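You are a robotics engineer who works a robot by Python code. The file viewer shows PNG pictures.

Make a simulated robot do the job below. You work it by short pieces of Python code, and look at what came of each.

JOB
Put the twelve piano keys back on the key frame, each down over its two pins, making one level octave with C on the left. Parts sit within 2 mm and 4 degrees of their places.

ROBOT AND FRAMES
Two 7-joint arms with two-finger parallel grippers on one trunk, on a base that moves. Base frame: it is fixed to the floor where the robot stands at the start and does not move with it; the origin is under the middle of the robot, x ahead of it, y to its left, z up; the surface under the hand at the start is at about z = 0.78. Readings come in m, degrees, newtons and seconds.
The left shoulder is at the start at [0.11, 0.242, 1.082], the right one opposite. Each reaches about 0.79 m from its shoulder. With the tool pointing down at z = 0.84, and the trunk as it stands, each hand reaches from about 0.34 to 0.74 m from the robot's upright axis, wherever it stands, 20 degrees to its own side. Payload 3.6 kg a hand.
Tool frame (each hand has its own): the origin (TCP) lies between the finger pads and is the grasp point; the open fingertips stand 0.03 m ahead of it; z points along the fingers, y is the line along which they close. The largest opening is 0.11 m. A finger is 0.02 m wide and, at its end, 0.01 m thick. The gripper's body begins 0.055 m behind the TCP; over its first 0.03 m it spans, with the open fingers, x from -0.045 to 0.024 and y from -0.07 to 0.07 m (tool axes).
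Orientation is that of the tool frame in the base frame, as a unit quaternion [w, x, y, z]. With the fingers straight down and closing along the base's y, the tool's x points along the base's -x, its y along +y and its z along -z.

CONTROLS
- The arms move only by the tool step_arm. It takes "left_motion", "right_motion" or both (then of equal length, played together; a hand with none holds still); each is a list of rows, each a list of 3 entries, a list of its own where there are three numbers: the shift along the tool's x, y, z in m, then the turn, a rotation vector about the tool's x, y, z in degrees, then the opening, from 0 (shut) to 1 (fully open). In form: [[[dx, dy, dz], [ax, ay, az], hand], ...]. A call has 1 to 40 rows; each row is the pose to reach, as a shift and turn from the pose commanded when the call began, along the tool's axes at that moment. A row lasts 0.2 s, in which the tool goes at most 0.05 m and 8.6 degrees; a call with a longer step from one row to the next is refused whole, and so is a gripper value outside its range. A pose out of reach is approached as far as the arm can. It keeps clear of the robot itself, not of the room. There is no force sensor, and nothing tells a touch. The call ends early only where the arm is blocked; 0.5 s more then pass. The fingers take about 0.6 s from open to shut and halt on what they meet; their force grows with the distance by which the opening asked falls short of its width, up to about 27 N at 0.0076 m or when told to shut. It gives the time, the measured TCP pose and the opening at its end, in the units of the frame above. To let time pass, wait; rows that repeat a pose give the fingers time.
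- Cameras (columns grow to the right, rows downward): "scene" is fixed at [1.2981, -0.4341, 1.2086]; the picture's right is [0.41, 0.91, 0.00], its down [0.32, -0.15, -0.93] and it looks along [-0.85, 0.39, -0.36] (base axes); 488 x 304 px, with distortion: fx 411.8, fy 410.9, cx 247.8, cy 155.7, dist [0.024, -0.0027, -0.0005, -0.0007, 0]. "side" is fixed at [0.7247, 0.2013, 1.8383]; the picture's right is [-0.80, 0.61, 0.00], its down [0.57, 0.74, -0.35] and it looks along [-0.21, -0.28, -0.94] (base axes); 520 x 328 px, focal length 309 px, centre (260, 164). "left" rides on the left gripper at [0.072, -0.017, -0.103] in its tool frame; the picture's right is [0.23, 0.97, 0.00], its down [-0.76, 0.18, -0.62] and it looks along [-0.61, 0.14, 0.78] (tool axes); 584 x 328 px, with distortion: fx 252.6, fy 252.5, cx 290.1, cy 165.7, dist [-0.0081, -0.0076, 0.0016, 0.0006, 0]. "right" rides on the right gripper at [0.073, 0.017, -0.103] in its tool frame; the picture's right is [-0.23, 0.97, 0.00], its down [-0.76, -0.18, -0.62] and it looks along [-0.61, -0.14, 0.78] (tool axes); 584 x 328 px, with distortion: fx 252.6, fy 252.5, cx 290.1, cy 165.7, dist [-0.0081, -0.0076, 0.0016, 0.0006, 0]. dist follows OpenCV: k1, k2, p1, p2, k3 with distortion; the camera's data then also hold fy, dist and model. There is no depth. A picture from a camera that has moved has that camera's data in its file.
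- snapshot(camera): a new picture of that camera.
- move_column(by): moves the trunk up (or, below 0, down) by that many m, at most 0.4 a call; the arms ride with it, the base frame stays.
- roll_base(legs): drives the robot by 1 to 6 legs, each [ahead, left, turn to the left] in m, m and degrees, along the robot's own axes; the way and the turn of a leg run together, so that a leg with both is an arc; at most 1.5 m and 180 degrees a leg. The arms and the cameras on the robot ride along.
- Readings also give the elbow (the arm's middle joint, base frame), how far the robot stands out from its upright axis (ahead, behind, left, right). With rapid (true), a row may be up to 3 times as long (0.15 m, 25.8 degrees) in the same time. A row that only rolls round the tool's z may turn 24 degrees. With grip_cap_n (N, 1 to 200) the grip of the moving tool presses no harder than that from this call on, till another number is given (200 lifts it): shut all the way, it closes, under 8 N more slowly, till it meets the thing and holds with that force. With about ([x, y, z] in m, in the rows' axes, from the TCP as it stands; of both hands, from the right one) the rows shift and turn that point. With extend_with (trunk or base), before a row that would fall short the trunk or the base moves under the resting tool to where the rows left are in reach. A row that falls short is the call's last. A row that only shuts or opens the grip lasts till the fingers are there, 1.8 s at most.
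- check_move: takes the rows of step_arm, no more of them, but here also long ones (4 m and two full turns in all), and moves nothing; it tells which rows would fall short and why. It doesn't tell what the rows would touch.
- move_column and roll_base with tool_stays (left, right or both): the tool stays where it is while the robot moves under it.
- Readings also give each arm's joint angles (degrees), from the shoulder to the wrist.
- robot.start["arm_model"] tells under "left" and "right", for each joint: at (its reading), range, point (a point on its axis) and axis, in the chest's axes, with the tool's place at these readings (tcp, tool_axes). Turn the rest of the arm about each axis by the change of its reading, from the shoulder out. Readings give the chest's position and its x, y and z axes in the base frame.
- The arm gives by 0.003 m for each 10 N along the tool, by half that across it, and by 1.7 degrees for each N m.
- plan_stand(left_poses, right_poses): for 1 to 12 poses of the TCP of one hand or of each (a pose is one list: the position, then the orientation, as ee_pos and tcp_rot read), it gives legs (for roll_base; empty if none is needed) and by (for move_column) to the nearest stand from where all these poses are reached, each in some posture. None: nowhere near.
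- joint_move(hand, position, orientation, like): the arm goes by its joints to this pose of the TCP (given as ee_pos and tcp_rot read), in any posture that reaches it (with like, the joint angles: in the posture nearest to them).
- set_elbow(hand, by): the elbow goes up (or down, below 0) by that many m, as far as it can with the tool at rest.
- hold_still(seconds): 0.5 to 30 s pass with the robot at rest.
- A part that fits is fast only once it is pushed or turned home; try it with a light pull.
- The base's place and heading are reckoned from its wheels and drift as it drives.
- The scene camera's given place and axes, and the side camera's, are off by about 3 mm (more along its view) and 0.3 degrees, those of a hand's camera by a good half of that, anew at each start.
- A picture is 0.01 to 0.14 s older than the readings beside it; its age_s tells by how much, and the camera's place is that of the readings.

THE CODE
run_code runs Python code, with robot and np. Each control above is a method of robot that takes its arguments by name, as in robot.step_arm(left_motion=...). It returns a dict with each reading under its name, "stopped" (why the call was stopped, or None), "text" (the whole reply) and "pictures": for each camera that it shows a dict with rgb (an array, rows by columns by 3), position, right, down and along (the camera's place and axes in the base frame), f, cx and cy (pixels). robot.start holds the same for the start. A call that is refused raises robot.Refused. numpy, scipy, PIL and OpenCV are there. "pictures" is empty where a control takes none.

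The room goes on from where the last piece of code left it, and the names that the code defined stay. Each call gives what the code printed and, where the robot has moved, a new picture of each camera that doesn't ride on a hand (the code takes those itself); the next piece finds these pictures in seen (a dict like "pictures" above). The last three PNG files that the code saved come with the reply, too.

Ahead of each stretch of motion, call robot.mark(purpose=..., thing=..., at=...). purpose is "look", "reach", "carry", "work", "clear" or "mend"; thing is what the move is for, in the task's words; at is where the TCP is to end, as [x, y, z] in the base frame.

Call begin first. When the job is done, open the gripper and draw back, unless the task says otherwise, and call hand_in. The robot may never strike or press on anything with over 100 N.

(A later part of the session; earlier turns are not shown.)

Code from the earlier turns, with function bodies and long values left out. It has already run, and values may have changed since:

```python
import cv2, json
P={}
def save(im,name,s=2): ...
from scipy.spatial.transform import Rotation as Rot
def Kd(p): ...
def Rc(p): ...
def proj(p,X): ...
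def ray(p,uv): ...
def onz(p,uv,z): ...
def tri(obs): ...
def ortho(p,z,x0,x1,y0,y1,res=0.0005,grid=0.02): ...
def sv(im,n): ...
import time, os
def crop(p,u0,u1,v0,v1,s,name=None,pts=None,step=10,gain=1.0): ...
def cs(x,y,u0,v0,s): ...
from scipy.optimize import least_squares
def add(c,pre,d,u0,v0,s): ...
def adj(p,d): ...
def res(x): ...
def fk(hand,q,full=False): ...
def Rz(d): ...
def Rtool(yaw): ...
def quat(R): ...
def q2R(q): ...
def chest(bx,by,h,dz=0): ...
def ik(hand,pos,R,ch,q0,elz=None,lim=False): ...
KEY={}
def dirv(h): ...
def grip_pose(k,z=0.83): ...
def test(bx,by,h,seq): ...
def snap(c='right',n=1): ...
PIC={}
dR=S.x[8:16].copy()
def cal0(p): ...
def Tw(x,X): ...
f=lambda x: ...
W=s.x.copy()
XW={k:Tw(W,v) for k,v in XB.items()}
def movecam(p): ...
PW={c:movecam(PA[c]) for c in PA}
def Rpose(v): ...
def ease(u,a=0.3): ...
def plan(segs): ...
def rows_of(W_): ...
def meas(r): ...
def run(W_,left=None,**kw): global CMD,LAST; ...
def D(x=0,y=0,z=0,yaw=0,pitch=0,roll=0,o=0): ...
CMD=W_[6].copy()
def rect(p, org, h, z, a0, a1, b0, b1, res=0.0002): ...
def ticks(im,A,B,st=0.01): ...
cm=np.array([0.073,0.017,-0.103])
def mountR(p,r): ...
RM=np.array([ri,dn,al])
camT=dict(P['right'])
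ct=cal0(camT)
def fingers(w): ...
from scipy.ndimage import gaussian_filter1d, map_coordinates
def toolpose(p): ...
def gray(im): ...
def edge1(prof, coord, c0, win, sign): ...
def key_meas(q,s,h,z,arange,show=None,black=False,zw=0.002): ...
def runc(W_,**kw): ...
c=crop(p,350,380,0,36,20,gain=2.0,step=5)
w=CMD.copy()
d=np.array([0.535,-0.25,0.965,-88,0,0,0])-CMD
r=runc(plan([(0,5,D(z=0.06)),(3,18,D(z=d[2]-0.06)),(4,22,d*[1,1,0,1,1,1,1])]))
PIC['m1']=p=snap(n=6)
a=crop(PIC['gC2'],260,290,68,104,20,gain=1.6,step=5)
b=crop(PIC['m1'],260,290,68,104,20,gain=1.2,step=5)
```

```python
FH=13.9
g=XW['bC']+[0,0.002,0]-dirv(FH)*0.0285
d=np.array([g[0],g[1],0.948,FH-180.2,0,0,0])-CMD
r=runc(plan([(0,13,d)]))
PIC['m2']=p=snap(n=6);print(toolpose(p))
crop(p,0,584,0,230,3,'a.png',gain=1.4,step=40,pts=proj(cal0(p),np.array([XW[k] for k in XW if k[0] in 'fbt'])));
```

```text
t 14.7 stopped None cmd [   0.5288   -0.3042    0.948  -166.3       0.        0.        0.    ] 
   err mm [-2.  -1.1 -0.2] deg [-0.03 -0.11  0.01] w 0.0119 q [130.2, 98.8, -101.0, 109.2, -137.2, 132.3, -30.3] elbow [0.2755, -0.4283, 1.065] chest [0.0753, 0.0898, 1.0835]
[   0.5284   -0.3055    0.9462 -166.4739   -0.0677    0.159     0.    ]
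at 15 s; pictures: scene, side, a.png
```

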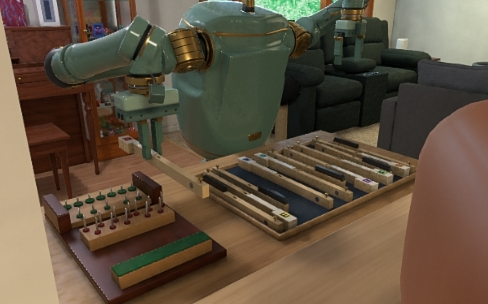

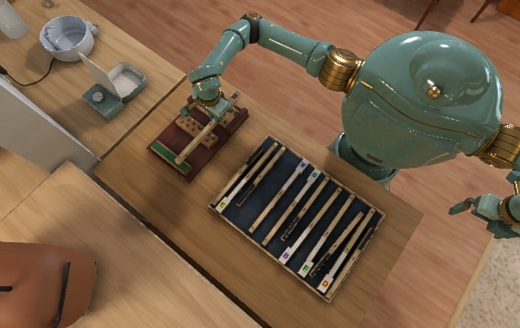

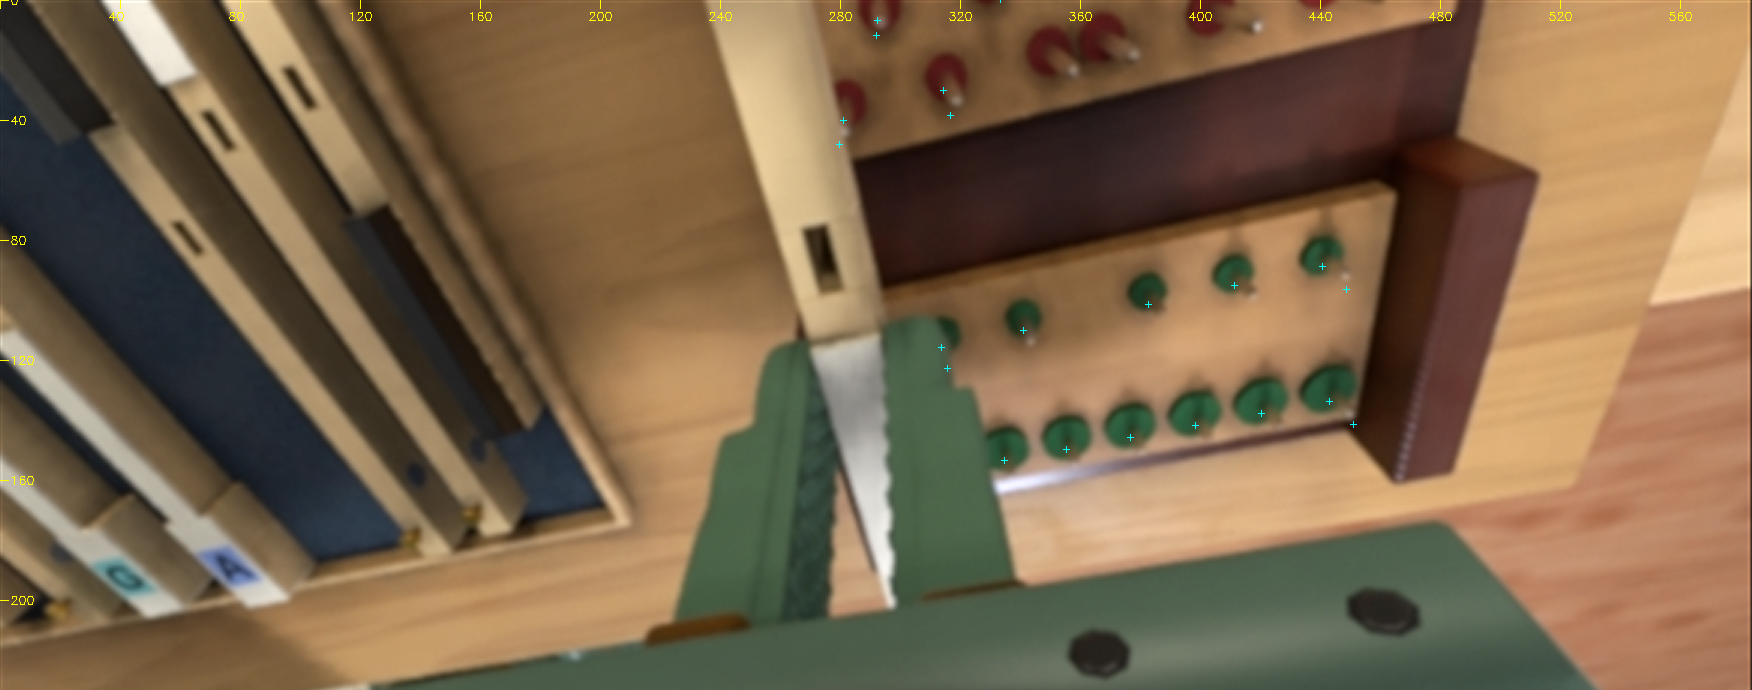

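```python
NOTES=['C','C#','D','D#','E','F','F#','G','G#','A','A#','B'];WH=[n for n in NOTES if '#' not in n];BL=[n for n in NOTES if '#' in n]
PINS=['b'+n for n in NOTES]+['f'+n for n in NOTES]
def ptype(k): return k[0]+('k' if '#' in k else 'w')
# frame coords: a back, b left, z from top of balance felt
FM={}
for i,n in enumerate(NOTES):
    b=(5.5-i)*0.01367
    FM['b'+n]=np.array([0.0245 if '#' in n else 0,b,0])
    FM['f'+n]=np.array([-0.0755,b,-0.0103]) if '#' in n else np.array([-0.1327,(3-WH.index(n))*0.02343,-0.0103])
GEO={'bw':[0.0055,0.0025,0.030],'bk':[0.0055,0.0025,0.030],'fw':[0.0095,0.003,0.016],'fk':[0.006,0.003,0.016]}
def F2W(F,X): # F = x,y,z,yaw,tilt about a, tilt about b
    return np.asarray(X)@(Rz(F[3])@Rot.from_rotvec(np.radians([F[4],F[5],0])).as_matrix()).T+F[:3]
def cam_in(F,q):
    R=Rz(F[3])@Rot.from_rotvec(np.radians([F[4],F[5],0])).as_matrix();o=dict(q)
    o['position']=R.T@(q['position']-F[:3])
    for k in('right','down','along'):o[k]=R.T@q[k]
    return o
F0=np.array([*(XW['bC']+[0.003,0,0]-dirv(13.9+90)*0.0752),13.9,0,0])
def sample(im,uv):
    return np.stack([map_coordinates(im[...,c],[uv[...,1],uv[...,0]],order=3,mode='nearest',prefilter=False) for c in range(3)],-1)
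from scipy.ndimage import spline_filter
def prep(p):
    if 'sp' not in p: p['sp']=np.stack([spline_filter(p['rgb'][...,c].astype(float)) for c in range(3)],-1)
    return p['sp']
def outline(q,c,r,t,th):
    d=np.stack([np.cos(th),np.sin(th),0*th],-1)
    v=q['position']-c;v=v[:2]/np.linalg.norm(v[:2])
    near=(d[:,:2]@v)>0
    X=c+r*d;X[near,2]-=t
    return X,d
def segdist(P_,a,b):
    ab=b-a;t=np.clip((P_-a)@ab/max(ab@ab,1e-9),0,1);return np.linalg.norm(P_-a-t[:,None]*ab,axis=1)
def disc_edges(p,q,mask,search=2.5,pins=PINS,fm=None):
    fm=fm or FM;im=prep(p);out=[];th=np.linspace(0,2*np.pi,28,endpoint=False)
    segs={k:proj(q,[fm[k],fm[k]+[0,0,GEO[ptype(k)][2]]]) for k in PINS}
    ts=np.arange(-search-1.5,search+1.51,0.1)
    for k in pins:
        r,t,hp=GEO[ptype(k)];X,d=outline(q,fm[k],r,t,th)
        uv=proj(q,X);tg=proj(q,X+1e-4*np.cross([0,0,1],d))-uv;n=np.c_[tg[:,1],-tg[:,0]];n/=np.linalg.norm(n,axis=1,keepdims=True)
        n*=np.sign(((proj(q,X+1e-4*d)-uv)*n).sum(1))[:,None]
        sc_=q['f']/((fm[k]-q['position'])@q['along'])
        ok=(uv[:,0]>4)&(uv[:,0]<im.shape[1]-5)&(uv[:,1]>3)&(uv[:,1]<im.shape[0]-5)
        for j in PINS: ok&=segdist(uv,*segs[j])>0.0018*sc_+1.0
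        for j in PINS:
            if j!=k: ok&=np.linalg.norm((X-fm[j])[:,:2],axis=1)>GEO[ptype(j)][0]+2.5/sc_
        if mask is not None:
            iu=np.clip(np.round(uv).astype(int),0,[im.shape[1]-1,im.shape[0]-1]);ok&=~mask[iu[:,1],iu[:,0]]
        for i in np.where(ok)[0]:
            S_=sample(im,uv[i]+ts[:,None]*n[i])
            pr=S_@([0.2,0.7,0.1] if k[0]=='b' else [0.8,0.1,0.1])
            g=np.gradient(gaussian_filter1d(pr,3),ts);m=np.abs(ts)<=search
            j=np.argmax(np.where(m,g,-1e9))
            if abs(ts[j])>search-0.15 or g[j]<4: continue
            w=np.clip(g-0.6*g[j],0,None)*(np.abs(ts-ts[j])<1.5);t0=(w*ts).sum()/w.sum()
            ci=S_[max(j-15,0)];co=S_[min(j+15,len(ts)-1)]
            if k[0]=='b' and not(ci[0]>1.7*ci[1]): continue
            if k[0]=='f' and not(ci[1]>1.05*ci[0]): continue
            if not(co[0]>1.1*co[1] and co[1]>1.1*co[2] and co[0]<2.0*co[1]): continue
            out.append((k,th[i],uv[i]+t0*n[i],n[i]))
    return out
def hull_mask(q,boxes,dil=2,shape=(328,584)):
    m=np.zeros(shape,np.uint8)
    for X in boxes:
        uv=proj(q,X);cv2.fillConvexPoly(m,cv2.convexHull(np.round(uv).astype(np.int32)),1)
    return cv2.dilate(m,np.ones((2*dil+1,)*2,np.uint8))>0
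def box(x0,x1,y0,y1,z0,z1): return np.array([[x,y,z] for x in(x0,x1) for y in(y0,y1) for z in(z0,z1)])
def hand_mask(w,key=True):
    b=[]
    for s in(-1,1):
        b.append(box(-0.0105,0.0115,s*w/2,s*(w/2+0.0105),0,0.0295));b.append(box(-0.0105,0.0115,s*w/2,s*(w/2+0.0145),-0.05,0.009))
    if key: b.append(box(-0.13,0.075,-0.0065,0.0065,0.017,0.044))
    m=hull_mask(ct,b).astype(np.uint8)
    cv2.fillPoly(m,[np.array([[0,328],[45,300],[92,231],[210,208],[480,170],[495,185],[545,240],[584,328]])],1)
    return m>0
views={'m1':(PIC['m1'],cal0(PIC['m1']),hand_mask(0.012)),'m2':(PIC['m2'],cal0(PIC['m2']),hand_mask(0.012)),
 'r0':(P['right'],PW['right'],hand_mask(0.11,False)),'r1':(PIC['r1'],cal0(PIC['r1']),hand_mask(0.11,False)),'sc':(P['scene'],PW['scene'],None)}
def ed_res(q,E,fm,geo,bias):
    ks=[e[0] for e in E];th=np.array([e[1] for e in E]);uv=np.array([e[2] for e in E]);n=np.array([e[3] for e in E])
    C=np.array([fm[k] for k in ks]);G=np.array([geo[ptype(k)] for k in ks])
    d=np.stack([np.cos(th),np.sin(th),0*th],-1);X=C+G[:,:1]*d
    near=((q['position']-C)[:,:2]*d[:,:2]).sum(1)>0;X[near,2]-=G[near,1]
    return ((proj(q,X)-uv)*n).sum(1)+bias
VF={}
for v,(p,q,m) in views.items():
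    F=F0.copy()
    for se in [3.5,2.5,1.5]:
        E=disc_edges(p,cam_in(F,q),m,se)
        s=least_squares(lambda x:np.r_[ed_res(cam_in(np.r_[x[:4],0,0],q),E,FM,GEO,x[4])/0.3,(x[:4]-F0[:4])/[0.003,0.003,0.002,0.5]],np.r_[F[:4],0],loss='soft_l1',x_scale=[1e-3]*3+[.3,.3]);F=np.r_[s.x[:4],0,0]
    VF[v]=F;print(v,len(E),F,s.x[4],np.std(s.fun[:-4])*0.3)
p,q,m=views['m2'];E=disc_edges(p,cam_in(VF['m2'],q),m,1.5)
im=p['rgb'].copy();im[m]=im[m]//2
crop(im,220,500,0,200,6,'a.png',pts=[e[2] for e in E],gain=1.3);
```

```text
m1 114 [ 0.5764 -0.3712  0.8246 13.7085  0.      0.    ] -0.04555466691482165 0.33519678071517867
m2 249 [ 0.578  -0.3732  0.8229 13.826   0.      0.    ] -0.05298380157702029 0.29951687065581123
r0 213 [ 0.5784 -0.3786  0.8178 13.9531  0.      0.    ] -0.08769912738074488 0.5397735071633507
r1 95 [ 0.5791 -0.3784  0.8208 13.9377  0.      0.    ] -0.054596843337072126 0.35985618209935544
sc 390 [ 0.5662 -0.3728  0.8227 13.6878  0.      0.    ] 0.04882707753849769 0.47333204421459196
at 15 s; pictures: a.png
```

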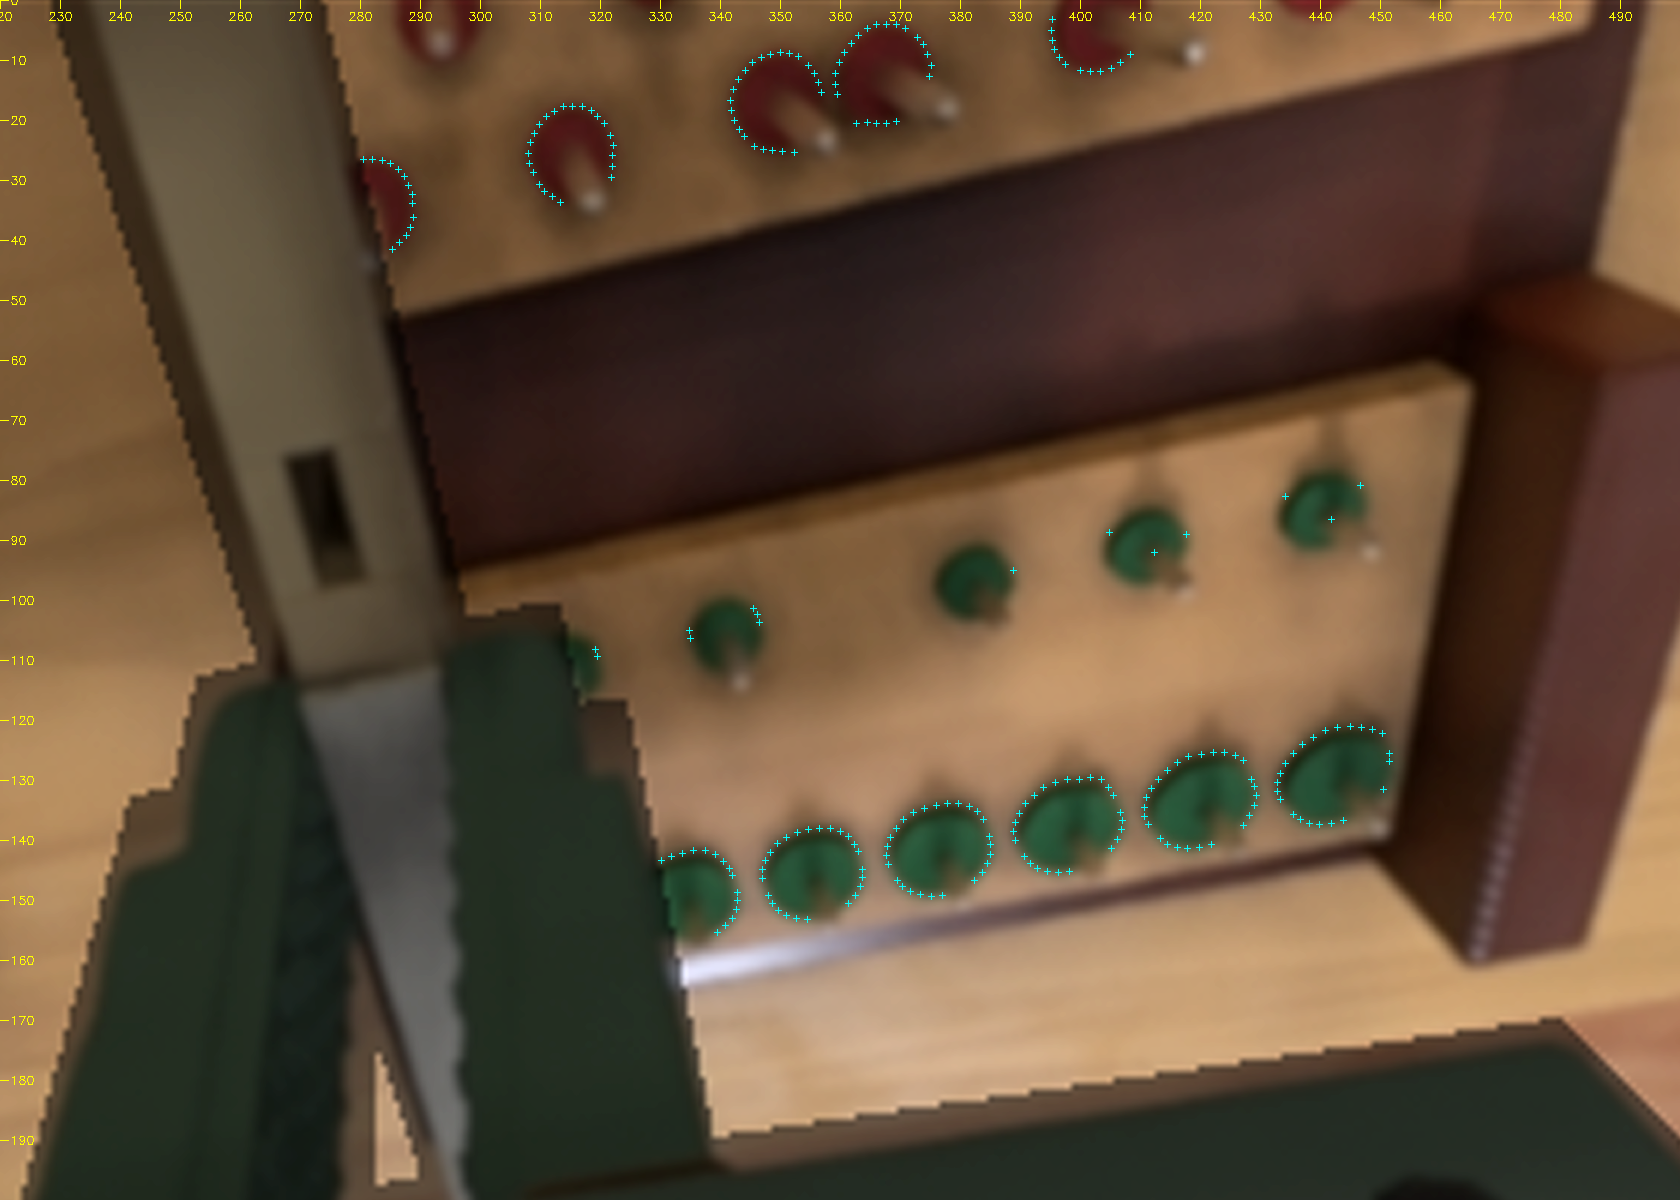

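```python
def build(m):
    # m: pitch, a_bk, a_fk, a_fw, z_f, Wpitch, b0 of white front, 4 radii, 2 thicknesses, z of black front
    fm={}
    for i,n in enumerate(NOTES):
        b=(5.5-i)*m[0]
        fm['b'+n]=np.array([m[1] if '#' in n else 0,b,0])
        fm['f'+n]=np.array([m[2],b,m[13]]) if '#' in n else np.array([m[3],(3-WH.index(n))*m[5]+m[6],m[4]])
    geo={'bw':[m[7],m[11],0.030],'bk':[m[8],m[11],0.030],'fw':[m[9],m[12],0.016],'fk':[m[10],m[12],0.016]}
    return fm,geo
M0=np.array([0.01367,0.020,-0.080,-0.1327,-0.0103,0.02343,0,0.0055,0.0055,0.0095,0.006,0.0025,0.003,-0.0103])
FM,GEO=build(M0)
def fit_view(p,q,m,Fi,ses=(3.5,2.5,1.5),pins=PINS):
    F=Fi.copy()
    for se in ses:
        E=disc_edges(p,cam_in(F,q),m,se,pins)
        s=least_squares(lambda x:np.r_[ed_res(cam_in(np.r_[x[:4],0,0],q),E,FM,GEO,x[4])/0.3,(x[:4]-Fi[:4])/[0.003,0.003,0.002,0.5]],np.r_[F[:4],0],loss='soft_l1',x_scale=[1e-3]*3+[.3,.3]);F=np.r_[s.x[:4],0,0]
    return F,disc_edges(p,cam_in(F,q),m,1.5,pins),np.std(s.fun[:-4])*0.3
EE={}
for v,(p,q,m) in views.items():
    VF[v],EE[v],e=fit_view(p,q,m,F0+[0.002,0,0,0,0,0]);print(v,len(EE[v]),VF[v],e)
# slot observations in the tray
SO={}
for n,ks in [('r1',['k1','E','k2','C','A','G','k3','B','F','D','k5']),('hC',['k1','E','k2','C','A']),('gC',['k1','E','k2','C']),('m2',['k1','E','k2'])]:
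    q=cal0(PIC[n]);SO[n]={}
    for k in ks:
        s1,h1,_=key_meas(q,KEY[k]['s'],KEY[k]['h'],0.8095,np.arange(-0.03,0.03,0.005),n=='m2',black=k[0]=='k');SO[n][k]=proj(q,np.r_[s1,0.8095])
KN=list(KEY)
def calx(p,h,d=None):
    q=adj(p,h)
    if d is not None:
        # reading noise: shift and turn about the TCP
        tcp=p['position']-(Rc(p).T@RM)@cm;R=Rot.from_rotvec(d[3:]).as_matrix()
        q['position']=tcp+R@(q['position']-tcp)+d[:3]
        for k in('right','down','along'):q[k]=R@q[k]
    q['cx']=p['cx']-0.5;q['cy']=p['cy']-0.5;return q
def BA(HV,x0=None,free=False):
    nV=len(HV)
    def un(x):
        return x[:14],x[14:20],np.r_[x[20:24],0,0],x[24:30],x[30:33],x[33:58],x[58:58+7*nV].reshape(nV,7),x[58+7*nV],x[59+7*nV:].reshape(24,2)
    def f(x):
        m,h,F,dsc,dw,sl,dv,bs,dp=un(x);fm,geo=build(m);r=[]
        if free:
            for i,k in enumerate(PINS): fm[k]=fm[k]+[*dp[i],0]
        r.append(dp.ravel()/0.0007)
        for i,v in enumerate(HV):
            p=P['right'] if v=='r0' else PIC[v];q=calx(p,h,dv[i,:6])
            if v=='r0':
                q['position']=Rz(dw[2])@q['position']+[dw[0],dw[1],0]
                for k in('right','down','along'):q[k]=Rz(dw[2])@q[k]
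            if v in EE: r.append(ed_res(cam_in(F,q),EE[v],fm,geo,dv[i,6])/0.35)
            for k,uv in SO.get(v,{}).items():
                j=KN.index(k);r.append((proj(q,[sl[2*j],sl[2*j+1],sl[24]])-uv)/0.2)
            r.append(dv[i]/np.r_[[0.0007]*3,[np.radians(0.1)]*3,0.3])
        r.append(ed_res(cam_in(F,adj(PW['scene'],dsc)),EE['sc'],fm,geo,bs)/0.5)
        r.append(dsc/np.r_[[0.01]*3,[0.01]*3]);r.append(h/np.r_[[0.0017]*3,[np.radians(0.17)]*3]);r.append((dw-W[:3])/[0.005,0.005,0.5])
        r.append((m-M0)/0.002);r.append((sl-x00[33:58])/0.01)
        return np.concatenate(r)
    x00=np.r_[M0,dR[:6],VF['m2'][:4],np.zeros(6),W[:3],np.array([KEY[k]['s'] for k in KN]).ravel(),0.8095,np.zeros(7*nV),0,np.zeros(48)]
    xs=np.full(len(x00),1e-3);xs[23]=xs[32]=0.1;xs[58+6:58+7*nV:7]=0.1;xs[58+7*nV]=0.1
    s=least_squares(f,x00 if x0 is None else x0,loss='soft_l1',x_scale=xs,max_nfev=25)
    cov=np.linalg.inv(s.jac.T@s.jac)
    return s,un(s.x),un(np.sqrt(np.diag(cov)))
HV=['r0','r1','hC','gC','m1','m2']
t0=time.time();s,u,sd=BA(HV);print(time.time()-t0,np.sqrt(np.mean(s.fun**2)))
print('model',u[0]*1e3,'\n sd',sd[0]*1e3);print('handeye',u[1][:3]*1e3,np.degrees(u[1][3:]),sd[1][:3]*1e3,np.degrees(sd[1][3:]));print('F',u[2],sd[2]);print('scene',u[3]);print('slot z',u[5][24],sd[5][24])
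for v,dv in zip(HV,u[6]):print(v,dv[:3]*1e3,np.degrees(dv[3:6]),dv[6])
```

```text
m1 187 [ 0.5764 -0.3713  0.8246 13.7343  0.      0.    ] 0.16399163335489794
m2 348 [ 0.578  -0.3732  0.8229 13.8546  0.      0.    ] 0.2493564861903928
r0 289 [ 0.5762 -0.3733  0.8256 13.8567  0.      0.    ] 0.1496145880648217
r1 141 [ 0.5764 -0.3741  0.8251 13.8752  0.      0.    ] 0.1646138049395752
sc 403 [ 0.5768 -0.3728  0.8271 13.8845  0.      0.    ] 0.17898897024160007
slot [ 0.5615 -0.1427] size 3.58 x 11.09 stick width 13.37 centre off 0.12 h 13.97 rms 0.03 n 11
slot [ 0.5504 -0.1128] size 3.56 x 11.08 stick width 13.29 centre off -0.14 h 193.11 rms 0.32 n 12
slot [ 0.518 -0.086] size 3.59 x 10.81 stick width 13.41 centre off -0.11 h 193.84 rms 0.03 n 12
11.669893026351929 0.4068525648862737
model [  13.6179   19.8592  -79.4628 -132.1575  -10.8148   23.379    -0.0219    5.565     5.471     9.2105    5.8902    2.7615    3.4567  -10.3924] 
 sd [0.0467 0.0965 0.2787 0.4464 0.3071 0.0839 0.0878 0.0986 0.1105 0.1362 0.1234 0.2335 0.2297 0.2534]
handeye [0.8044 0.6688 0.4741] [0.1128 0.1068 0.0573] [0.6317 1.2129 1.435 ] [0.087  0.1086 0.123 ]
F [ 0.5762 -0.3726  0.825  13.8283  0.      0.    ] [0.0007 0.0008 0.002  0.1574 0.     0.    ]
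scene [-0.0047 -0.0012  0.0026 -0.0029  0.0044 -0.005 ]
slot z 0.8079264377192046 0.0019568894624022084
r0 [-0.0079  0.0114 -0.3489] [ 0.0011  0.0298 -0.0022] -0.1521404085445134
r1 [-0.3297  0.1332  0.1669] [-0.0272  0.0263 -0.0758] -0.21965423278140547
hC [-0.2416  0.3257 -0.1772] [ 0.0217  0.0107 -0.0338] 1.1237706215084778e-20
gC [ 0.4333 -0.3592  0.1083] [0.0183 0.0112 0.0059] 3.1028842014010463e-21
m1 [ 0.1133 -0.3382 -0.3458] [-0.014  -0.0283  0.0776] -0.07312505219276191
m2 [0.0012 0.2081 0.8153] [0.0088 0.0346 0.0303] -0.008624564338665576
at 15 s; pictures: none, as the robot has not moved
```

```python
BAx=s.x.copy();MB,HE,FW,dsc=u[0].copy(),u[1].copy(),u[2].copy(),u[3].copy();ZS=u[5][24];DV=dict(zip(HV,u[6]));SL=u[5][:24].reshape(12,2).copy()
FM,GEO=build(MB);SCN=adj(PW['scene'],dsc)
cal=lambda p,d=None:calx(p,HE,d)
ct=cal(camT)
def intool(p):
    q=dict(ct);q['rgb']=p['rgb'];return q
# tool frame turned so that z is up and x is the key's back:  (x, -y, -z)
def upright(q):
    o=dict(q);Fl=np.diag([1.,-1,-1])
    for k in('position','right','down','along'):o[k]=Fl@q[k]
    return o
def tool_of(q):
    # tool pose (R,t) that belongs to a calibrated camera q
    R=Rc(q).T@Rc(ct);return R,q['position']-R@ct['position']
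Rg,tg=tool_of(cal(PIC['gC'],DV['gC'][:6]));print(tg,'slot in tool',Rg.T@(np.r_[SL[KN.index('C')],ZS]-tg),'up in tool',Rg[2])
ZT=-(Rg.T@(np.r_[SL[KN.index('C')],ZS]-tg))[2]
def slot_meas(q,s,h,z):
    s=np.array(s[:2],float)
    for it in range(3):
        im,A,B=rect(q,s,h,z,-0.013,0.013,-0.0045 if it else -0.006,0.0045 if it else 0.006,0.0001);G=gray(im)
        if it==0:
            Gs=cv2.blur(G,(35,100))-cv2.blur(G,(90,100));i,j=np.unravel_index(np.argmin(Gs[50:-50,35:-35]),Gs[50:-50,35:-35].shape)
            s=s+(A[i+50]*dirv(h)+B[j+35]*dirv(h+90))[:2];continue
        pb=G[np.abs(A+0.001)<0.003].mean(0);pa=G[:,(B>0.0003)&(B<0.0015)].mean(1)
        b1,_=edge1(pb,B,0.002,0.0012,1);b0,_=edge1(pb,B,-0.002,0.0012,-1)
        a1,_=edge1(pa,A,0.0057,0.002,1);a0,_=edge1(pa,A,-0.0057,0.002,-1)
        s=s+((a0+a1)/2*dirv(h)+(b0+b1)/2*dirv(h+90))[:2]
    return s,(b1-b0,a1-a0)
def edge_line(q,s,h,z,ar,b,zf,win=0.0012):
    out=[]
    for a in ar:
        im2,A2,B2=rect(q,s,h,z+zf(a),a-0.001,a+0.001,b-0.003,b+0.003,0.0001);pr=im2.astype(float).mean(0)
        g=np.linalg.norm(np.gradient(gaussian_filter1d(pr,1.0,axis=0),axis=0),axis=1)
        i=np.argmax(np.where(np.abs(B2-b)<win,g,-1));w=np.clip(g-0.5*g[i],0,None)*(np.abs(B2-B2[i])<0.0008)
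        out.append([a,(w*B2).sum()/w.sum(),g[i]])
    return np.array(out)
for n in ['gC2','m1','m2']:
    q=upright(intool(PIC[n]));s1,sz=slot_meas(q,[0.028,0],0,ZT);print(n,s1*1e3,np.array(sz)*1e3)
    e=edge_line(q,s1,0,ZT,np.r_[np.arange(-0.085,-0.04,0.005),np.arange(-0.012,0.036,0.004)],0.0062,lambda a:0.002 if a<-0.016 else 0)
    print(np.round(e[:,1]*1e3,2));print(np.round(e[:,2]))
R1,t1=tool_of(cal(PIC['m1'],DV['m1'][:6]))
Fl=np.diag([1.,-1,-1])
pts=np.array([[s1[0]+a,s1[1]+0.006,ZT+z] for a in(-0.1,-0.05,0,0.05,0.1,0.15,0.16) for z in(0,-0.022)]+[[s1[0]+a,s1[1]-0.006,ZT+z] for a in(-0.1,-0.05,0,0.05,0.1,0.15,0.16) for z in(0,-0.022)])
crop(PIC['sm1'],100,280,115,175,9,'a.png',gain=1.2,pts=proj(SCN,(pts@Fl)@R1.T+t1)[14:])
tp_=np.array([FM[k]+[0,0,GEO[ptype(k)][2]] for k in PINS]+[FM[k] for k in PINS])
crop(P['scene'],55,180,175,240,12,'b.png',gain=1.2,pts=proj(SCN,F2W(FW,tp_)));
```

```text
[ 0.5554 -0.0278  0.8297] slot in tool [ 0.0265 -0.0004  0.0218] up in tool [ 0.003  -0.0043 -1.    ]
gC2 [26.7303  0.6704] [ 4.158  11.8119]
[6.92 6.97 6.86 6.74 6.76 6.79 6.71 6.65 6.68 6.41 6.53 6.47 6.4  6.41 6.43 6.39 6.36 6.3  6.31 6.28 6.27]
[ 2. 12. 11. 11. 11. 10. 10. 10.  9.  4.  6.  7.  7.  8.  7.  8.  8.  8.  9.  9. 10.]
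m1 [26.7306  0.7198] [ 4.0153 11.6913]
[5.37 4.81 6.82 6.61 6.65 6.78 6.48 6.55 6.54 6.53 6.53 6.53 6.37 6.26 6.3  6.23 6.29 6.27 6.29 6.19 6.2 ]
[ 1.  9.  9. 10.  7. 12.  6.  6.  5. 10. 13. 14. 12.  7.  5.  6.  6.  5.  5.  6.  5.]
m2 [26.7094  0.7124] [ 4.1337 11.7546]
[5.24 4.8  4.64 6.39 6.43 6.47 6.41 6.47 6.46 6.47 6.23 6.33 6.28 6.34 6.34 6.35 6.34 6.3  6.31 6.26 6.24]
[ 2. 11. 10. 12. 11. 12. 13. 14. 13. 11.  8.  8.  9. 12. 11. 12. 12. 12. 12. 12. 10.]
at 15 s; pictures: a.png, b.png
```

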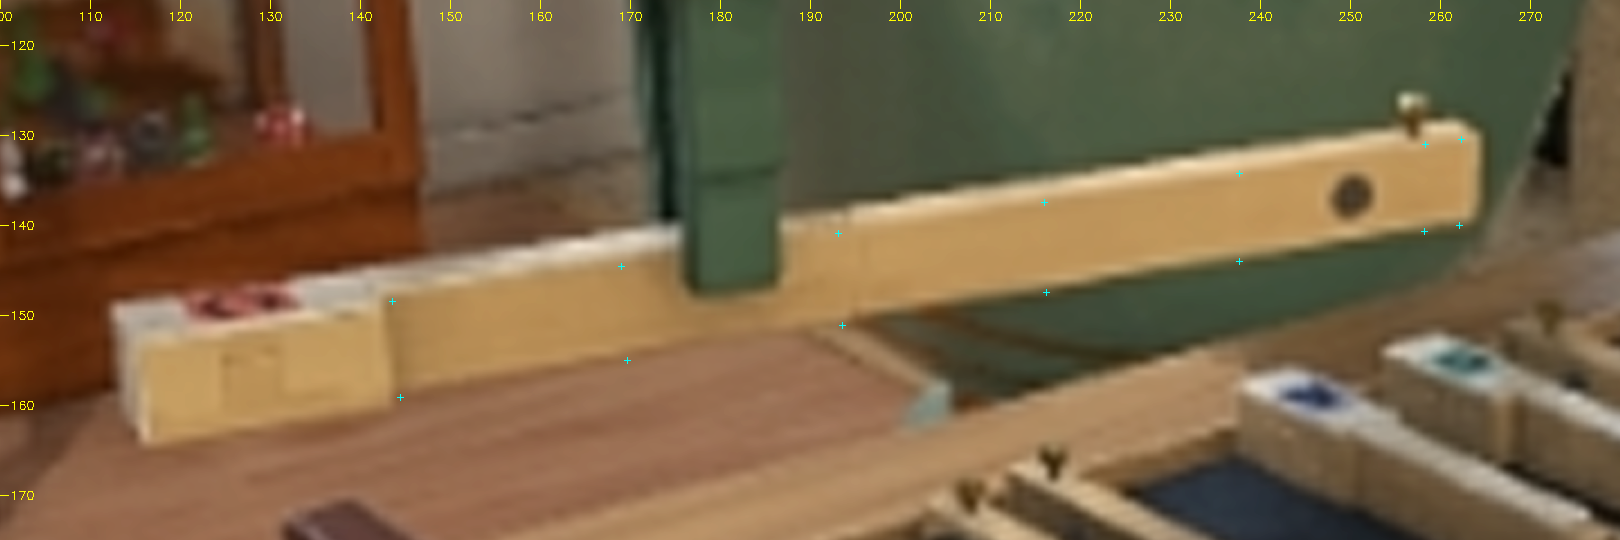

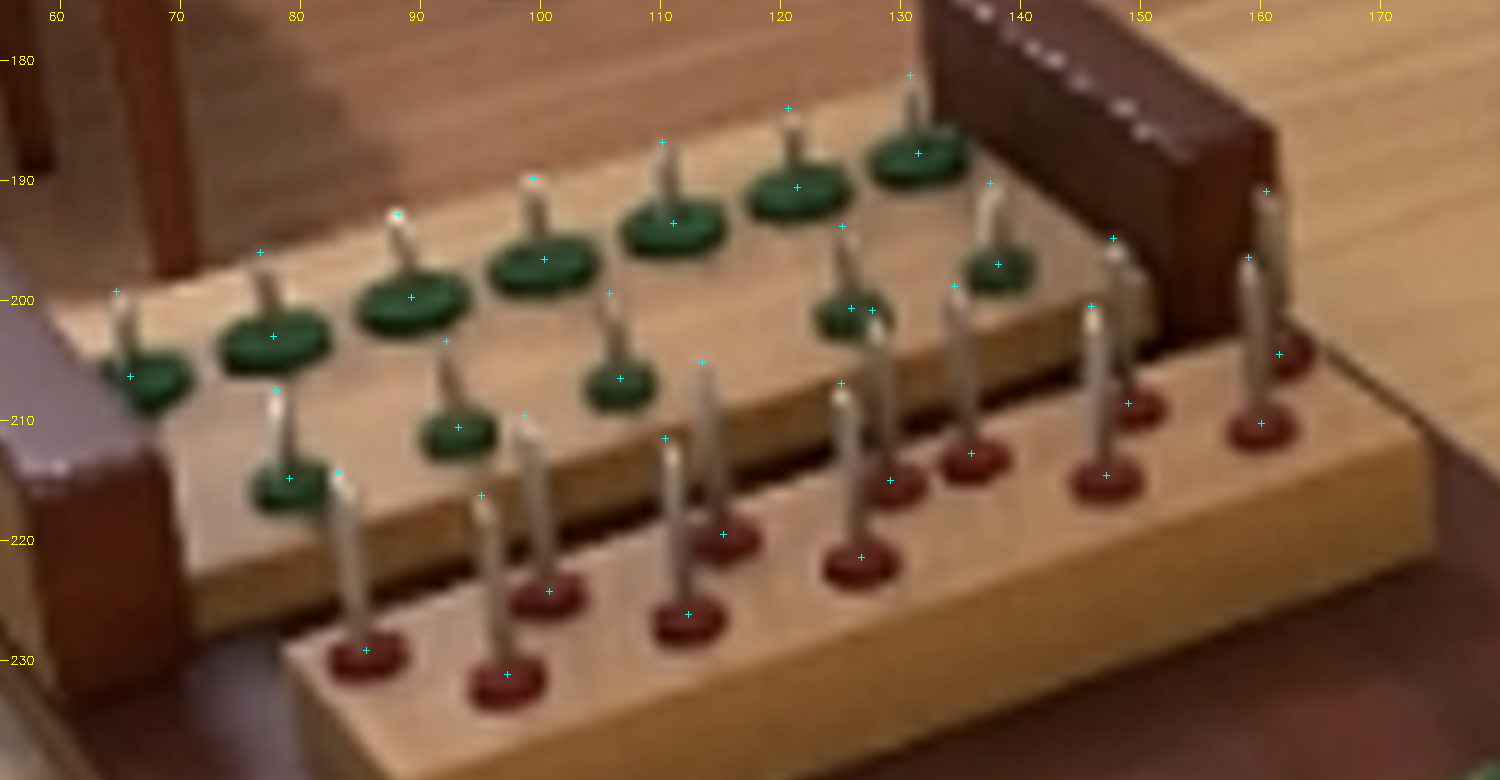

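```python
KH=0.022
def inhand(p,zt,guess,black=False,verbose=True):
    q=upright(intool(p));s1,sz=slot_meas(q,guess,0,zt)
    ar=np.r_[np.arange(-0.025,-0.007,0.003),np.arange(-0.006,0.036,0.003)] if black else np.r_[np.arange(-0.066,-0.04,0.003),np.arange(-0.012,0.036,0.003)]
    if black: ar=ar[proj(q,np.c_[s1[0]+ar,s1[1]+0.0062+0*ar,zt+0*ar])[:,1]>3]
    e=edge_line(q,s1,0,zt,ar,0.0062,lambda a:0.002 if (a<-0.016 and not black) else 0)
    e=e[e[:,2]>3]
    f=least_squares(lambda c:(c[0]*e[:,0]+c[1]-e[:,1])/1e-4,[0,0.0062],loss='soft_l1',x_scale=[1e-3,1e-4])
    if verbose: print('in hand: slot',s1*1e3,'size',np.array(sz)*1e3,'yaw %.2f half width %.2f rms %.2f n %d'%(np.degrees(f.x[0]),f.x[1]*1e3,np.std(f.fun)*0.1,len(e)))
    return np.array([s1[0],s1[1],zt]),np.degrees(f.x[0])
def key_world(q,sl,yaw):
    R,t=tool_of(q);Fl=np.diag([1.,-1,-1])
    hole=R@Fl@(sl-[0,0,KH])+t;ax=R@Fl@dirv(yaw)
    return hole,np.degrees(np.arctan2(ax[1],ax[0])),t,R
def place_delta(q,F,note,sl,yaw,hgt,verbose=True):
    hole,hd,t,R=key_world(q,sl,yaw)
    pin=F2W(F,FM['b'+note]);dy=F[3]-hd
    e=Rz(-F[3])@(hole-pin)
    fo=e[1]+np.radians(dy)*(0.0995 if '#' in note else 0.1325)
    if verbose: print('hole from pin (back,left,up) mm',np.round(e*1e3,2),'yaw err %.2f'%-dy,'front left mm %.2f'%(fo*1e3),'tool tilt',np.round(np.degrees(R[2,:2]),2))
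    t2=pin+[0,0,hgt]+Rz(dy)@(t-hole)
    return D(*(t2-t),yaw=dy)
p=PIC['m2'];q=cal(p);m=hand_mask(0.012)
F,E,e=fit_view(p,q,m,FW);print(F,len(E),e)
sl,ky=inhand(p,ZT,[0.027,0])
d=place_delta(q,F,'C',sl,ky,0.034);print(d)
r=runc(plan([(0,3,d*[1,1,0,1,1,1,1]),(0,5,d*[0,0,1,0,0,0,0])]))
PIC['pC1']=p=snap(n=6);q=cal(p)
F,E,e=fit_view(p,q,m,FW);print(F,len(E),e)
sl,ky=inhand(p,ZT,[0.027,0]);d=place_delta(q,F,'C',sl,ky,0.034);print(d)
crop(p,220,560,0,210,5,'a.png',pts=[e[2] for e in E],gain=1.3);
```

```text
[ 0.5763 -0.3728  0.8241 13.8025  0.      0.    ] 342 0.1921887042198982
in hand: slot [26.7094  0.7124] size [ 4.1337 11.7546] yaw -0.12 half width 6.34 rms 0.04 n 25
hole from pin (back,left,up) mm [-3.79  2.63 78.28] yaw err -0.40 front left mm 3.55 tool tilt [-0.07 -0.16]
[ 0.0044 -0.0018 -0.0443  0.3951  0.      0.      0.    ]
t 16.0 stopped None cmd [   0.5332   -0.3061    0.9037 -165.9049    0.        0.        0.    ] 
   err mm [ 0.3  0.7 -0.8] deg [ 0.15 -0.14 -0.21] w 0.0119 q [134.5, 99.7, -112.9, 109.0, -134.1, 121.1, -24.9] elbow [0.2769, -0.4267, 1.0533] chest [0.0751, 0.0898, 1.084]
[ 0.5747 -0.3714  0.8262 13.7919  0.      0.    ] 398 0.20869327461871268
in hand: slot [26.6979  0.7213] size [ 4.15   11.7729] yaw -0.21 half width 6.48 rms 0.03 n 25
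hole from pin (back,left,up) mm [ 1.63  0.07 33.44] yaw err 0.15 front left mm -0.28 tool tilt [-0.2   0.14]
[-0.0016 -0.0004  0.0006 -0.1526  0.      0.      0.    ]
at 16 s; pictures: scene, side, a.png
```

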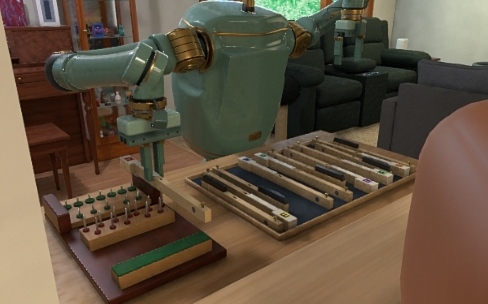

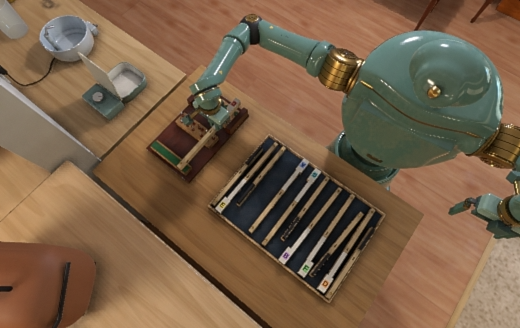

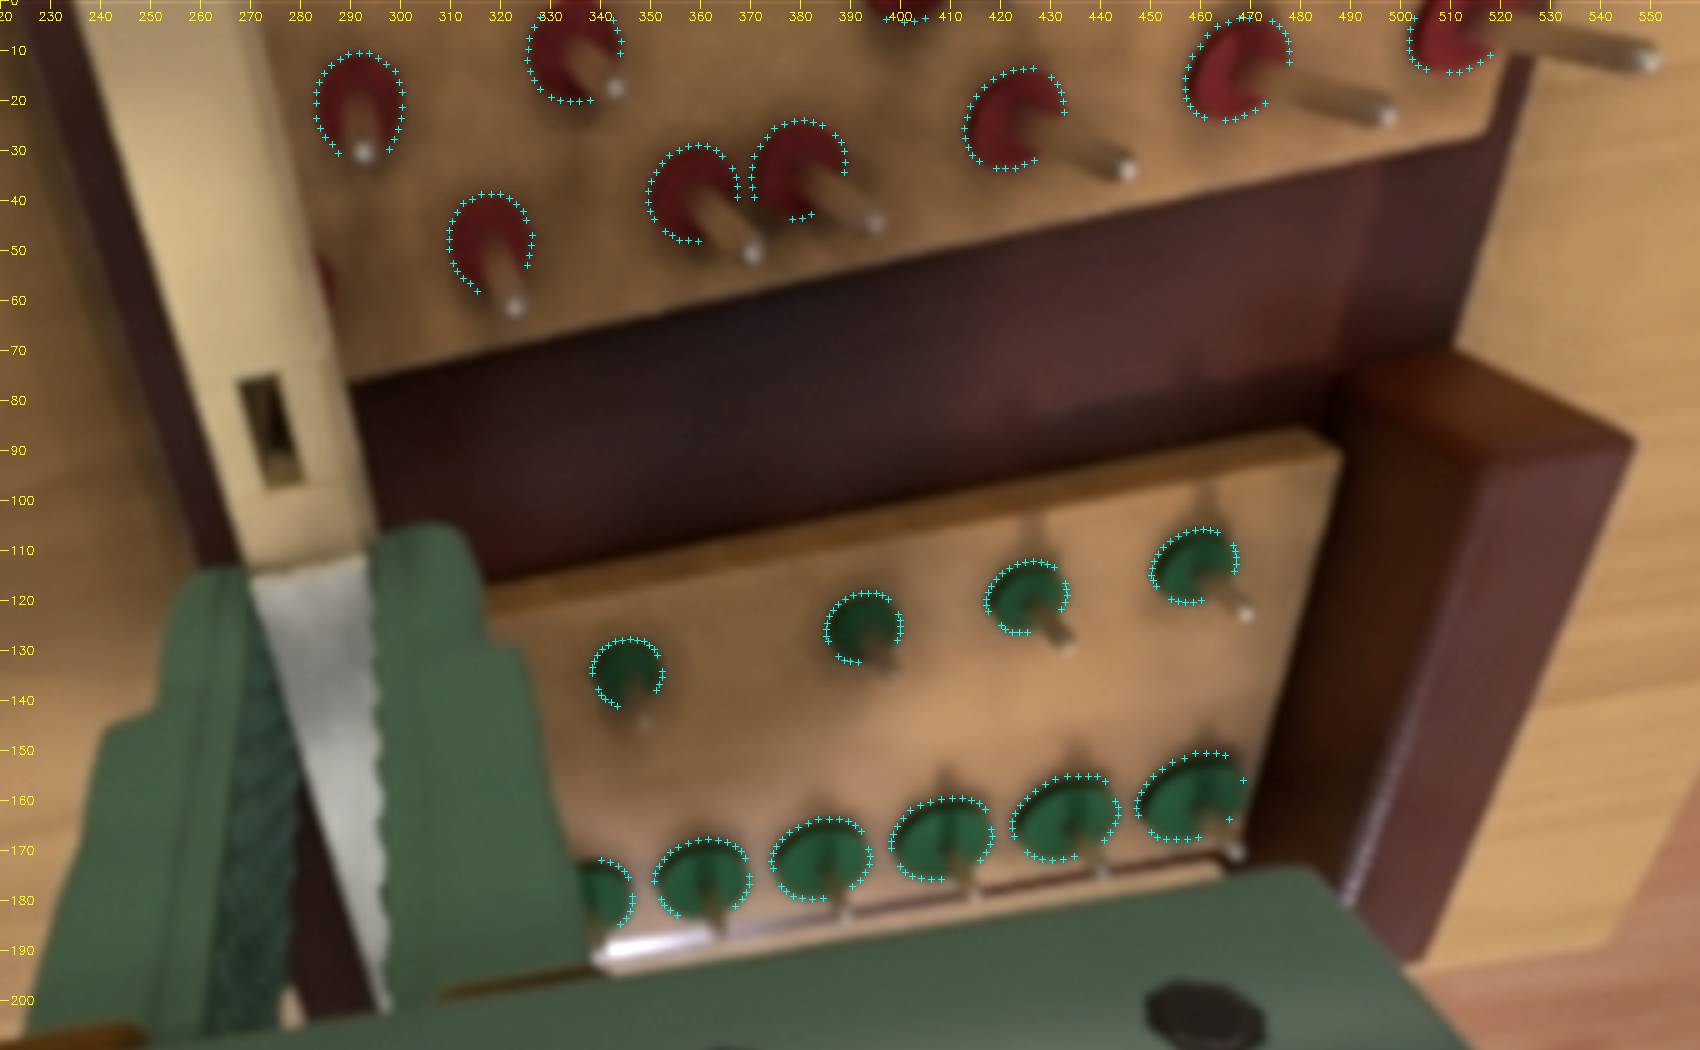

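```python
for v in ['m1','m2','pC1','r1']:
    p=PIC[v];m=hand_mask(0.012) if v!='r1' else hand_mask(0.11,False)
    VF[v],EE[v],e=fit_view(p,cal(p),m,FW);print(v,VF[v],len(EE[v]),e)
HV=['r0','r1','hC','gC','m1','m2','pC1']
def takeBA(s,u,sd):
    print(np.sqrt(np.mean(s.fun**2)))
    print('model',u[0]*1e3,'\n sd',sd[0]*1e3);print('handeye',u[1][:3]*1e3,np.degrees(u[1][3:]),sd[1][:3]*1e3,np.degrees(sd[1][3:]));print('F',u[2],sd[2]);print('slot z',u[5][24],sd[5][24])
    for v,dv in zip(HV,u[6]):print(v,dv[:3]*1e3,np.degrees(dv[3:6]),dv[6])
s,u,sd=BA(HV);takeBA(s,u,sd)
s2,u2,sd2=BA(HV,s.x,True);print(np.sqrt(np.mean(s2.fun**2)));print(np.round(u2[8].T*1e3,2))
```

```text
m1 [ 0.5759 -0.3722  0.8253 13.7486  0.      0.    ] 185 0.11368387688447458
m2 [ 0.5763 -0.3728  0.8241 13.8025  0.      0.    ] 342 0.1921887042198982
pC1 [ 0.5747 -0.3714  0.8262 13.7919  0.      0.    ] 398 0.20869327461871268
r1 [ 0.5775 -0.3728  0.8243 13.856   0.      0.    ] 138 0.15851699976589415
0.43427930229258177
model [  13.5882   19.7855  -79.3336 -131.9369  -10.7016   23.3378   -0.0264    5.6098    5.5678    9.2515    5.96      2.7605    3.4036  -10.3574] 
 sd [0.0468 0.081  0.2758 0.4463 0.2598 0.0816 0.0689 0.0706 0.076  0.1072 0.0919 0.1675 0.1664 0.1978]
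handeye [0.7521 0.5546 0.406 ] [0.1355 0.1108 0.0292] [0.6226 1.1836 1.4083] [0.0843 0.1028 0.1174]
F [ 0.5759 -0.3719  0.8255 13.8393  0.      0.    ] [0.0007 0.0008 0.0019 0.1503 0.     0.    ]
slot z 0.8084617261938299 0.0019192268194338944
r0 [ 0.0002  0.0159 -0.3238] [ 0.0036  0.0378 -0.0034] -0.18609456498552707
r1 [-0.1685  0.1004  0.1532] [-0.0178  0.0203 -0.0766] -0.26524150666251933
hC [-0.2262  0.431  -0.1079] [ 0.0225  0.0099 -0.0356] 2.488192208872131e-20
gC [ 0.4041 -0.28    0.3466] [0.0088 0.0097 0.0011] 1.1887366008956013e-20
m1 [-0.149  -0.2579 -0.1302] [-0.0272 -0.0117  0.071 ] -0.15134322727854901
m2 [-0.4287  0.7357  1.0381] [-0.0147  0.1148  0.0143] -0.07053138846983732
pC1 [ 0.745  -0.6424 -0.7299] [ 0.0164 -0.0807  0.0363] -0.0832938369077248
0.4247195650094836
[[-0.   -0.05  0.02 -0.03 -0.02 -0.05 -0.06 -0.04  0.02 -0.01  0.1  -0.02  0.02 -0.02  0.05 -0.01 -0.04 -0.03  0.02  0.06  0.08  0.02 -0.    0.  ]
 [-0.08 -0.04 -0.06 -0.03  0.08  0.11 -0.01  0.05 -0.1   0.05 -0.12  0.05 -0.05  0.1   0.08 -0.01 -0.   -0.03  0.02 -0.02  0.    0.02 -0.01 -0.  ]]
at 16 s; pictures: none, as the robot has not moved
```

```python
import inspect
MFIX=np.array([0.1645/12,0.020,-0.080,-0.133,-0.0105,0.0235,0,0.0056,0.0056,0.0093,0.006,0.0028,0.0034,-0.0105])
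MSIG=np.array([1e-5,5e-5,1e-4,1e-4,1e-3,2e-5,1e-4,1e-3,1e-3,1e-3,1e-3,1e-3,1e-3,1e-3])
def BA(HV,x0=None):
    nV=len(HV)
    def un(x):
        return x[:14],x[14:20],np.r_[x[20:24],0,0],x[24:30],x[30:33],x[33:58],x[58:58+7*nV].reshape(nV,7),x[58+7*nV]
    def f(x):
        m,h,F,dsc,dw,sl,dv,bs=un(x);fm,geo=build(m);r=[]
        for i,v in enumerate(HV):
            p=P['right'] if v=='r0' else PIC[v];q=calx(p,h,dv[i,:6])
            if v=='r0':
                q['position']=Rz(dw[2])@q['position']+[dw[0],dw[1],0]
                for k in('right','down','along'):q[k]=Rz(dw[2])@q[k]
            if v in EE: r.append(ed_res(cam_in(F,q),EE[v],fm,geo,dv[i,6])/0.35)
            for k,uv in SO.get(v,{}).items():
                j=KN.index(k);r.append((proj(q,[sl[2*j],sl[2*j+1],sl[24]])-uv)/0.2)
            r.append(dv[i]/np.r_[[0.0007]*3,[np.radians(0.1)]*3,0.3])
        r.append(ed_res(cam_in(F,adj(PW['scene'],dsc)),EE['sc'],fm,geo,bs)/0.5)
        r.append(dsc/np.r_[[0.01]*3,[0.01]*3]);r.append(h/np.r_[[0.0017]*3,[np.radians(0.17)]*3]);r.append((dw-W[:3])/[0.005,0.005,0.5])
        r.append((m-MFIX)/MSIG);r.append((sl-x00[33:58])/0.01)
        return np.concatenate(r)
    x00=np.r_[MFIX,HE,FW[:4],np.zeros(6),W[:3],np.array([KEY[k]['s'] for k in KN]).ravel(),0.808,np.zeros(7*nV),0]
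    xs=np.full(len(x00),1e-3);xs[23]=xs[32]=0.1;xs[58+6:58+7*nV:7]=0.1;xs[58+7*nV]=0.1
    s=least_squares(f,x00 if x0 is None else x0,x_scale=xs,max_nfev=15)
    cov=np.linalg.inv(s.jac.T@s.jac)
    return s,un(s.x),un(np.sqrt(np.diag(cov)))
s,u,sd=BA(HV);takeBA(s,u,sd)
def adopt(u):
    global MB,HE,FW,ZS,DV,SL,FM,GEO,SCN,ct
    MB,HE,FW=u[0].copy(),u[1].copy(),u[2].copy();ZS=u[5][24];DV=dict(zip(HV,u[6]));SL=u[5][:24].reshape(12,2).copy()
    FM,GEO=build(MB);SCN=adj(PW['scene'],u[3]);ct=cal(camT)
adopt(u)
Rg,tg=tool_of(cal(PIC['gC'],DV['gC'][:6]));ZT=-(Rg.T@(np.r_[SL[KN.index('C')],ZS]-tg))[2];print('ZT',ZT)
def fit6(p,m,Fi=None,pins=PINS,ses=(3.5,2.5,1.5,1.5)):
    # frame held at FW; the picture's own pose noise is fitted
    F=FW if Fi is None else Fi;x=np.zeros(7)
    for se in ses:
        E=disc_edges(p,cam_in(F,cal(p,x[:6])),m,se,pins)
        s=least_squares(lambda x:np.r_[ed_res(cam_in(F,cal(p,x[:6])),E,FM,GEO,x[6])/0.35,x/np.r_[[0.0015]*3,np.radians([0.1,0.1,0.2]),0.3]],x,loss='soft_l1',x_scale=[1e-3]*6+[.3]);x=s.x
    print('fit n',len(E),'rms %.2f'%(np.std(s.fun[:-7])*0.35),'d mm',np.round(x[:3]*1e3,2),'deg',np.round(np.degrees(x[3:6]),2))
    return cal(p,x[:6]),E
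m=hand_mask(0.012)
for n in ['m2','pC1']:
    p=PIC[n];q,E=fit6(p,m);sl,ky=inhand(p,ZT,[0.027,0]);d=place_delta(q,FW,'C',sl,ky,0.020);print(d)
```

```text
0.4451127917008567
model [  13.7014   19.9628  -79.99   -132.9639  -10.765    23.5141    0.0024    5.6568    5.6165    9.3264    6.0087    2.7868    3.3854  -10.476 ] 
 sd [0.008  0.0333 0.0572 0.0758 0.2161 0.0151 0.0516 0.0619 0.0661 0.0918 0.0812 0.151  0.1481 0.1706]
handeye [1.6056 0.0941 0.0919] [0.1057 0.1053 0.0086] [0.4465 1.0942 1.3262] [0.0691 0.0909 0.1057]
F [ 0.5764 -0.3734  0.8237 13.8735  0.      0.    ] [0.0006 0.0004 0.0017 0.1341 0.     0.    ]
slot z 0.8069935315714553 0.0017206807443974432
r0 [-0.0273  0.0103  0.3076] [-0.0455  0.0346 -0.0012] -0.18794762370305212
r1 [-0.4601  0.5448  0.2481] [-0.0201  0.0226 -0.1138] -0.27375190234794416
hC [-0.1033  0.4002 -0.2185] [ 0.025   0.0045 -0.0364] -3.738623817416658e-21
gC [ 0.5995 -0.307  -0.2366] [0.0334 0.0099 0.0101] -2.742311797542535e-20
m1 [-0.7492 -0.4753 -0.1139] [-0.0413  0.0039  0.0773] -0.14937859562201622
m2 [-0.2679  0.5836  1.0638] [-0.0291  0.0921  0.0312] -0.0582274358863896
pC1 [ 0.9518 -0.7888 -1.0477] [ 0.0036 -0.1077  0.0465] -0.0693881506219535
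ZT -0.022419017996100875
fit n 349 rms 0.19 d mm [-0.35  0.55  1.2 ] deg [-0.    0.05  0.03]
in hand: slot [26.9882 -0.105 ] size [ 4.1516 11.8101] yaw -0.08 half width 6.37 rms 0.04 n 25
hole from pin (back,left,up) mm [-3.66  2.55 79.23] yaw err -0.40 front left mm 3.48 tool tilt [-0.11 -0.16]
[ 0.0042 -0.0018 -0.0592  0.4017  0.      0.      0.    ]
fit n 403 rms 0.19 d mm [ 0.91 -0.8  -1.03] deg [ 0.01 -0.12  0.05]
in hand: slot [26.9821 -0.096 ] size [ 4.1692 11.8235] yaw -0.17 half width 6.51 rms 0.04 n 25
hole from pin (back,left,up) mm [ 1.68  0.11 34.4 ] yaw err 0.17 front left mm -0.28 tool tilt [-0.08  0.16]
[-0.0016 -0.0004 -0.0144 -0.1665  0.      0.      0.    ]
at 16 s; pictures: none, as the robot has not moved
```

```python
d=place_delta(q,FW,'C',sl,ky,0.031)
r=runc(plan([(0,2,d)]))
def look(name,note,zt,guess=(0.027,0),hgt=0.031,pins=PINS,m=None,n=4):
    PIC[name]=p=snap(n=n);q,E=fit6(p,hand_mask(0.012) if m is None else m,pins=pins)
    sl,ky=inhand(p,zt,guess,'#' in note);d=place_delta(q,FW,note,sl,ky,hgt)
    return p,q,E,sl,ky,d
p,q,E,sl,ky,d=look('pC2','C',ZT)
crop(p,230,330,40,130,10,'a.png',gain=1.5);
```

```text
hole from pin (back,left,up) mm [ 1.68  0.11 34.4 ] yaw err 0.17 front left mm -0.28 tool tilt [-0.08  0.16]
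t 16.9 stopped None cmd [   0.5316   -0.3065    0.9003 -166.0714    0.        0.        0.    ] 
   err mm [ 0.7 -0.1 -0.2] deg [ 0.32 -0.03 -0.23] w 0.0119 q [134.3, 100.3, -113.0, 109.6, -134.2, 120.6, -24.5] elbow [0.272, -0.4268, 1.0535] chest [0.0751, 0.0898, 1.084]
fit n 386 rms 0.17 d mm [ 0.05 -0.32 -0.25] deg [-0.01 -0.    0.03]
in hand: slot [26.9864 -0.098 ] size [ 4.1731 11.8235] yaw -0.17 half width 6.51 rms 0.04 n 25
hole from pin (back,left,up) mm [-0.4  -0.02 31.61] yaw err 0.18 front left mm -0.45 tool tilt [0.04 0.23]
at 17 s; pictures: scene, side, a.png
```

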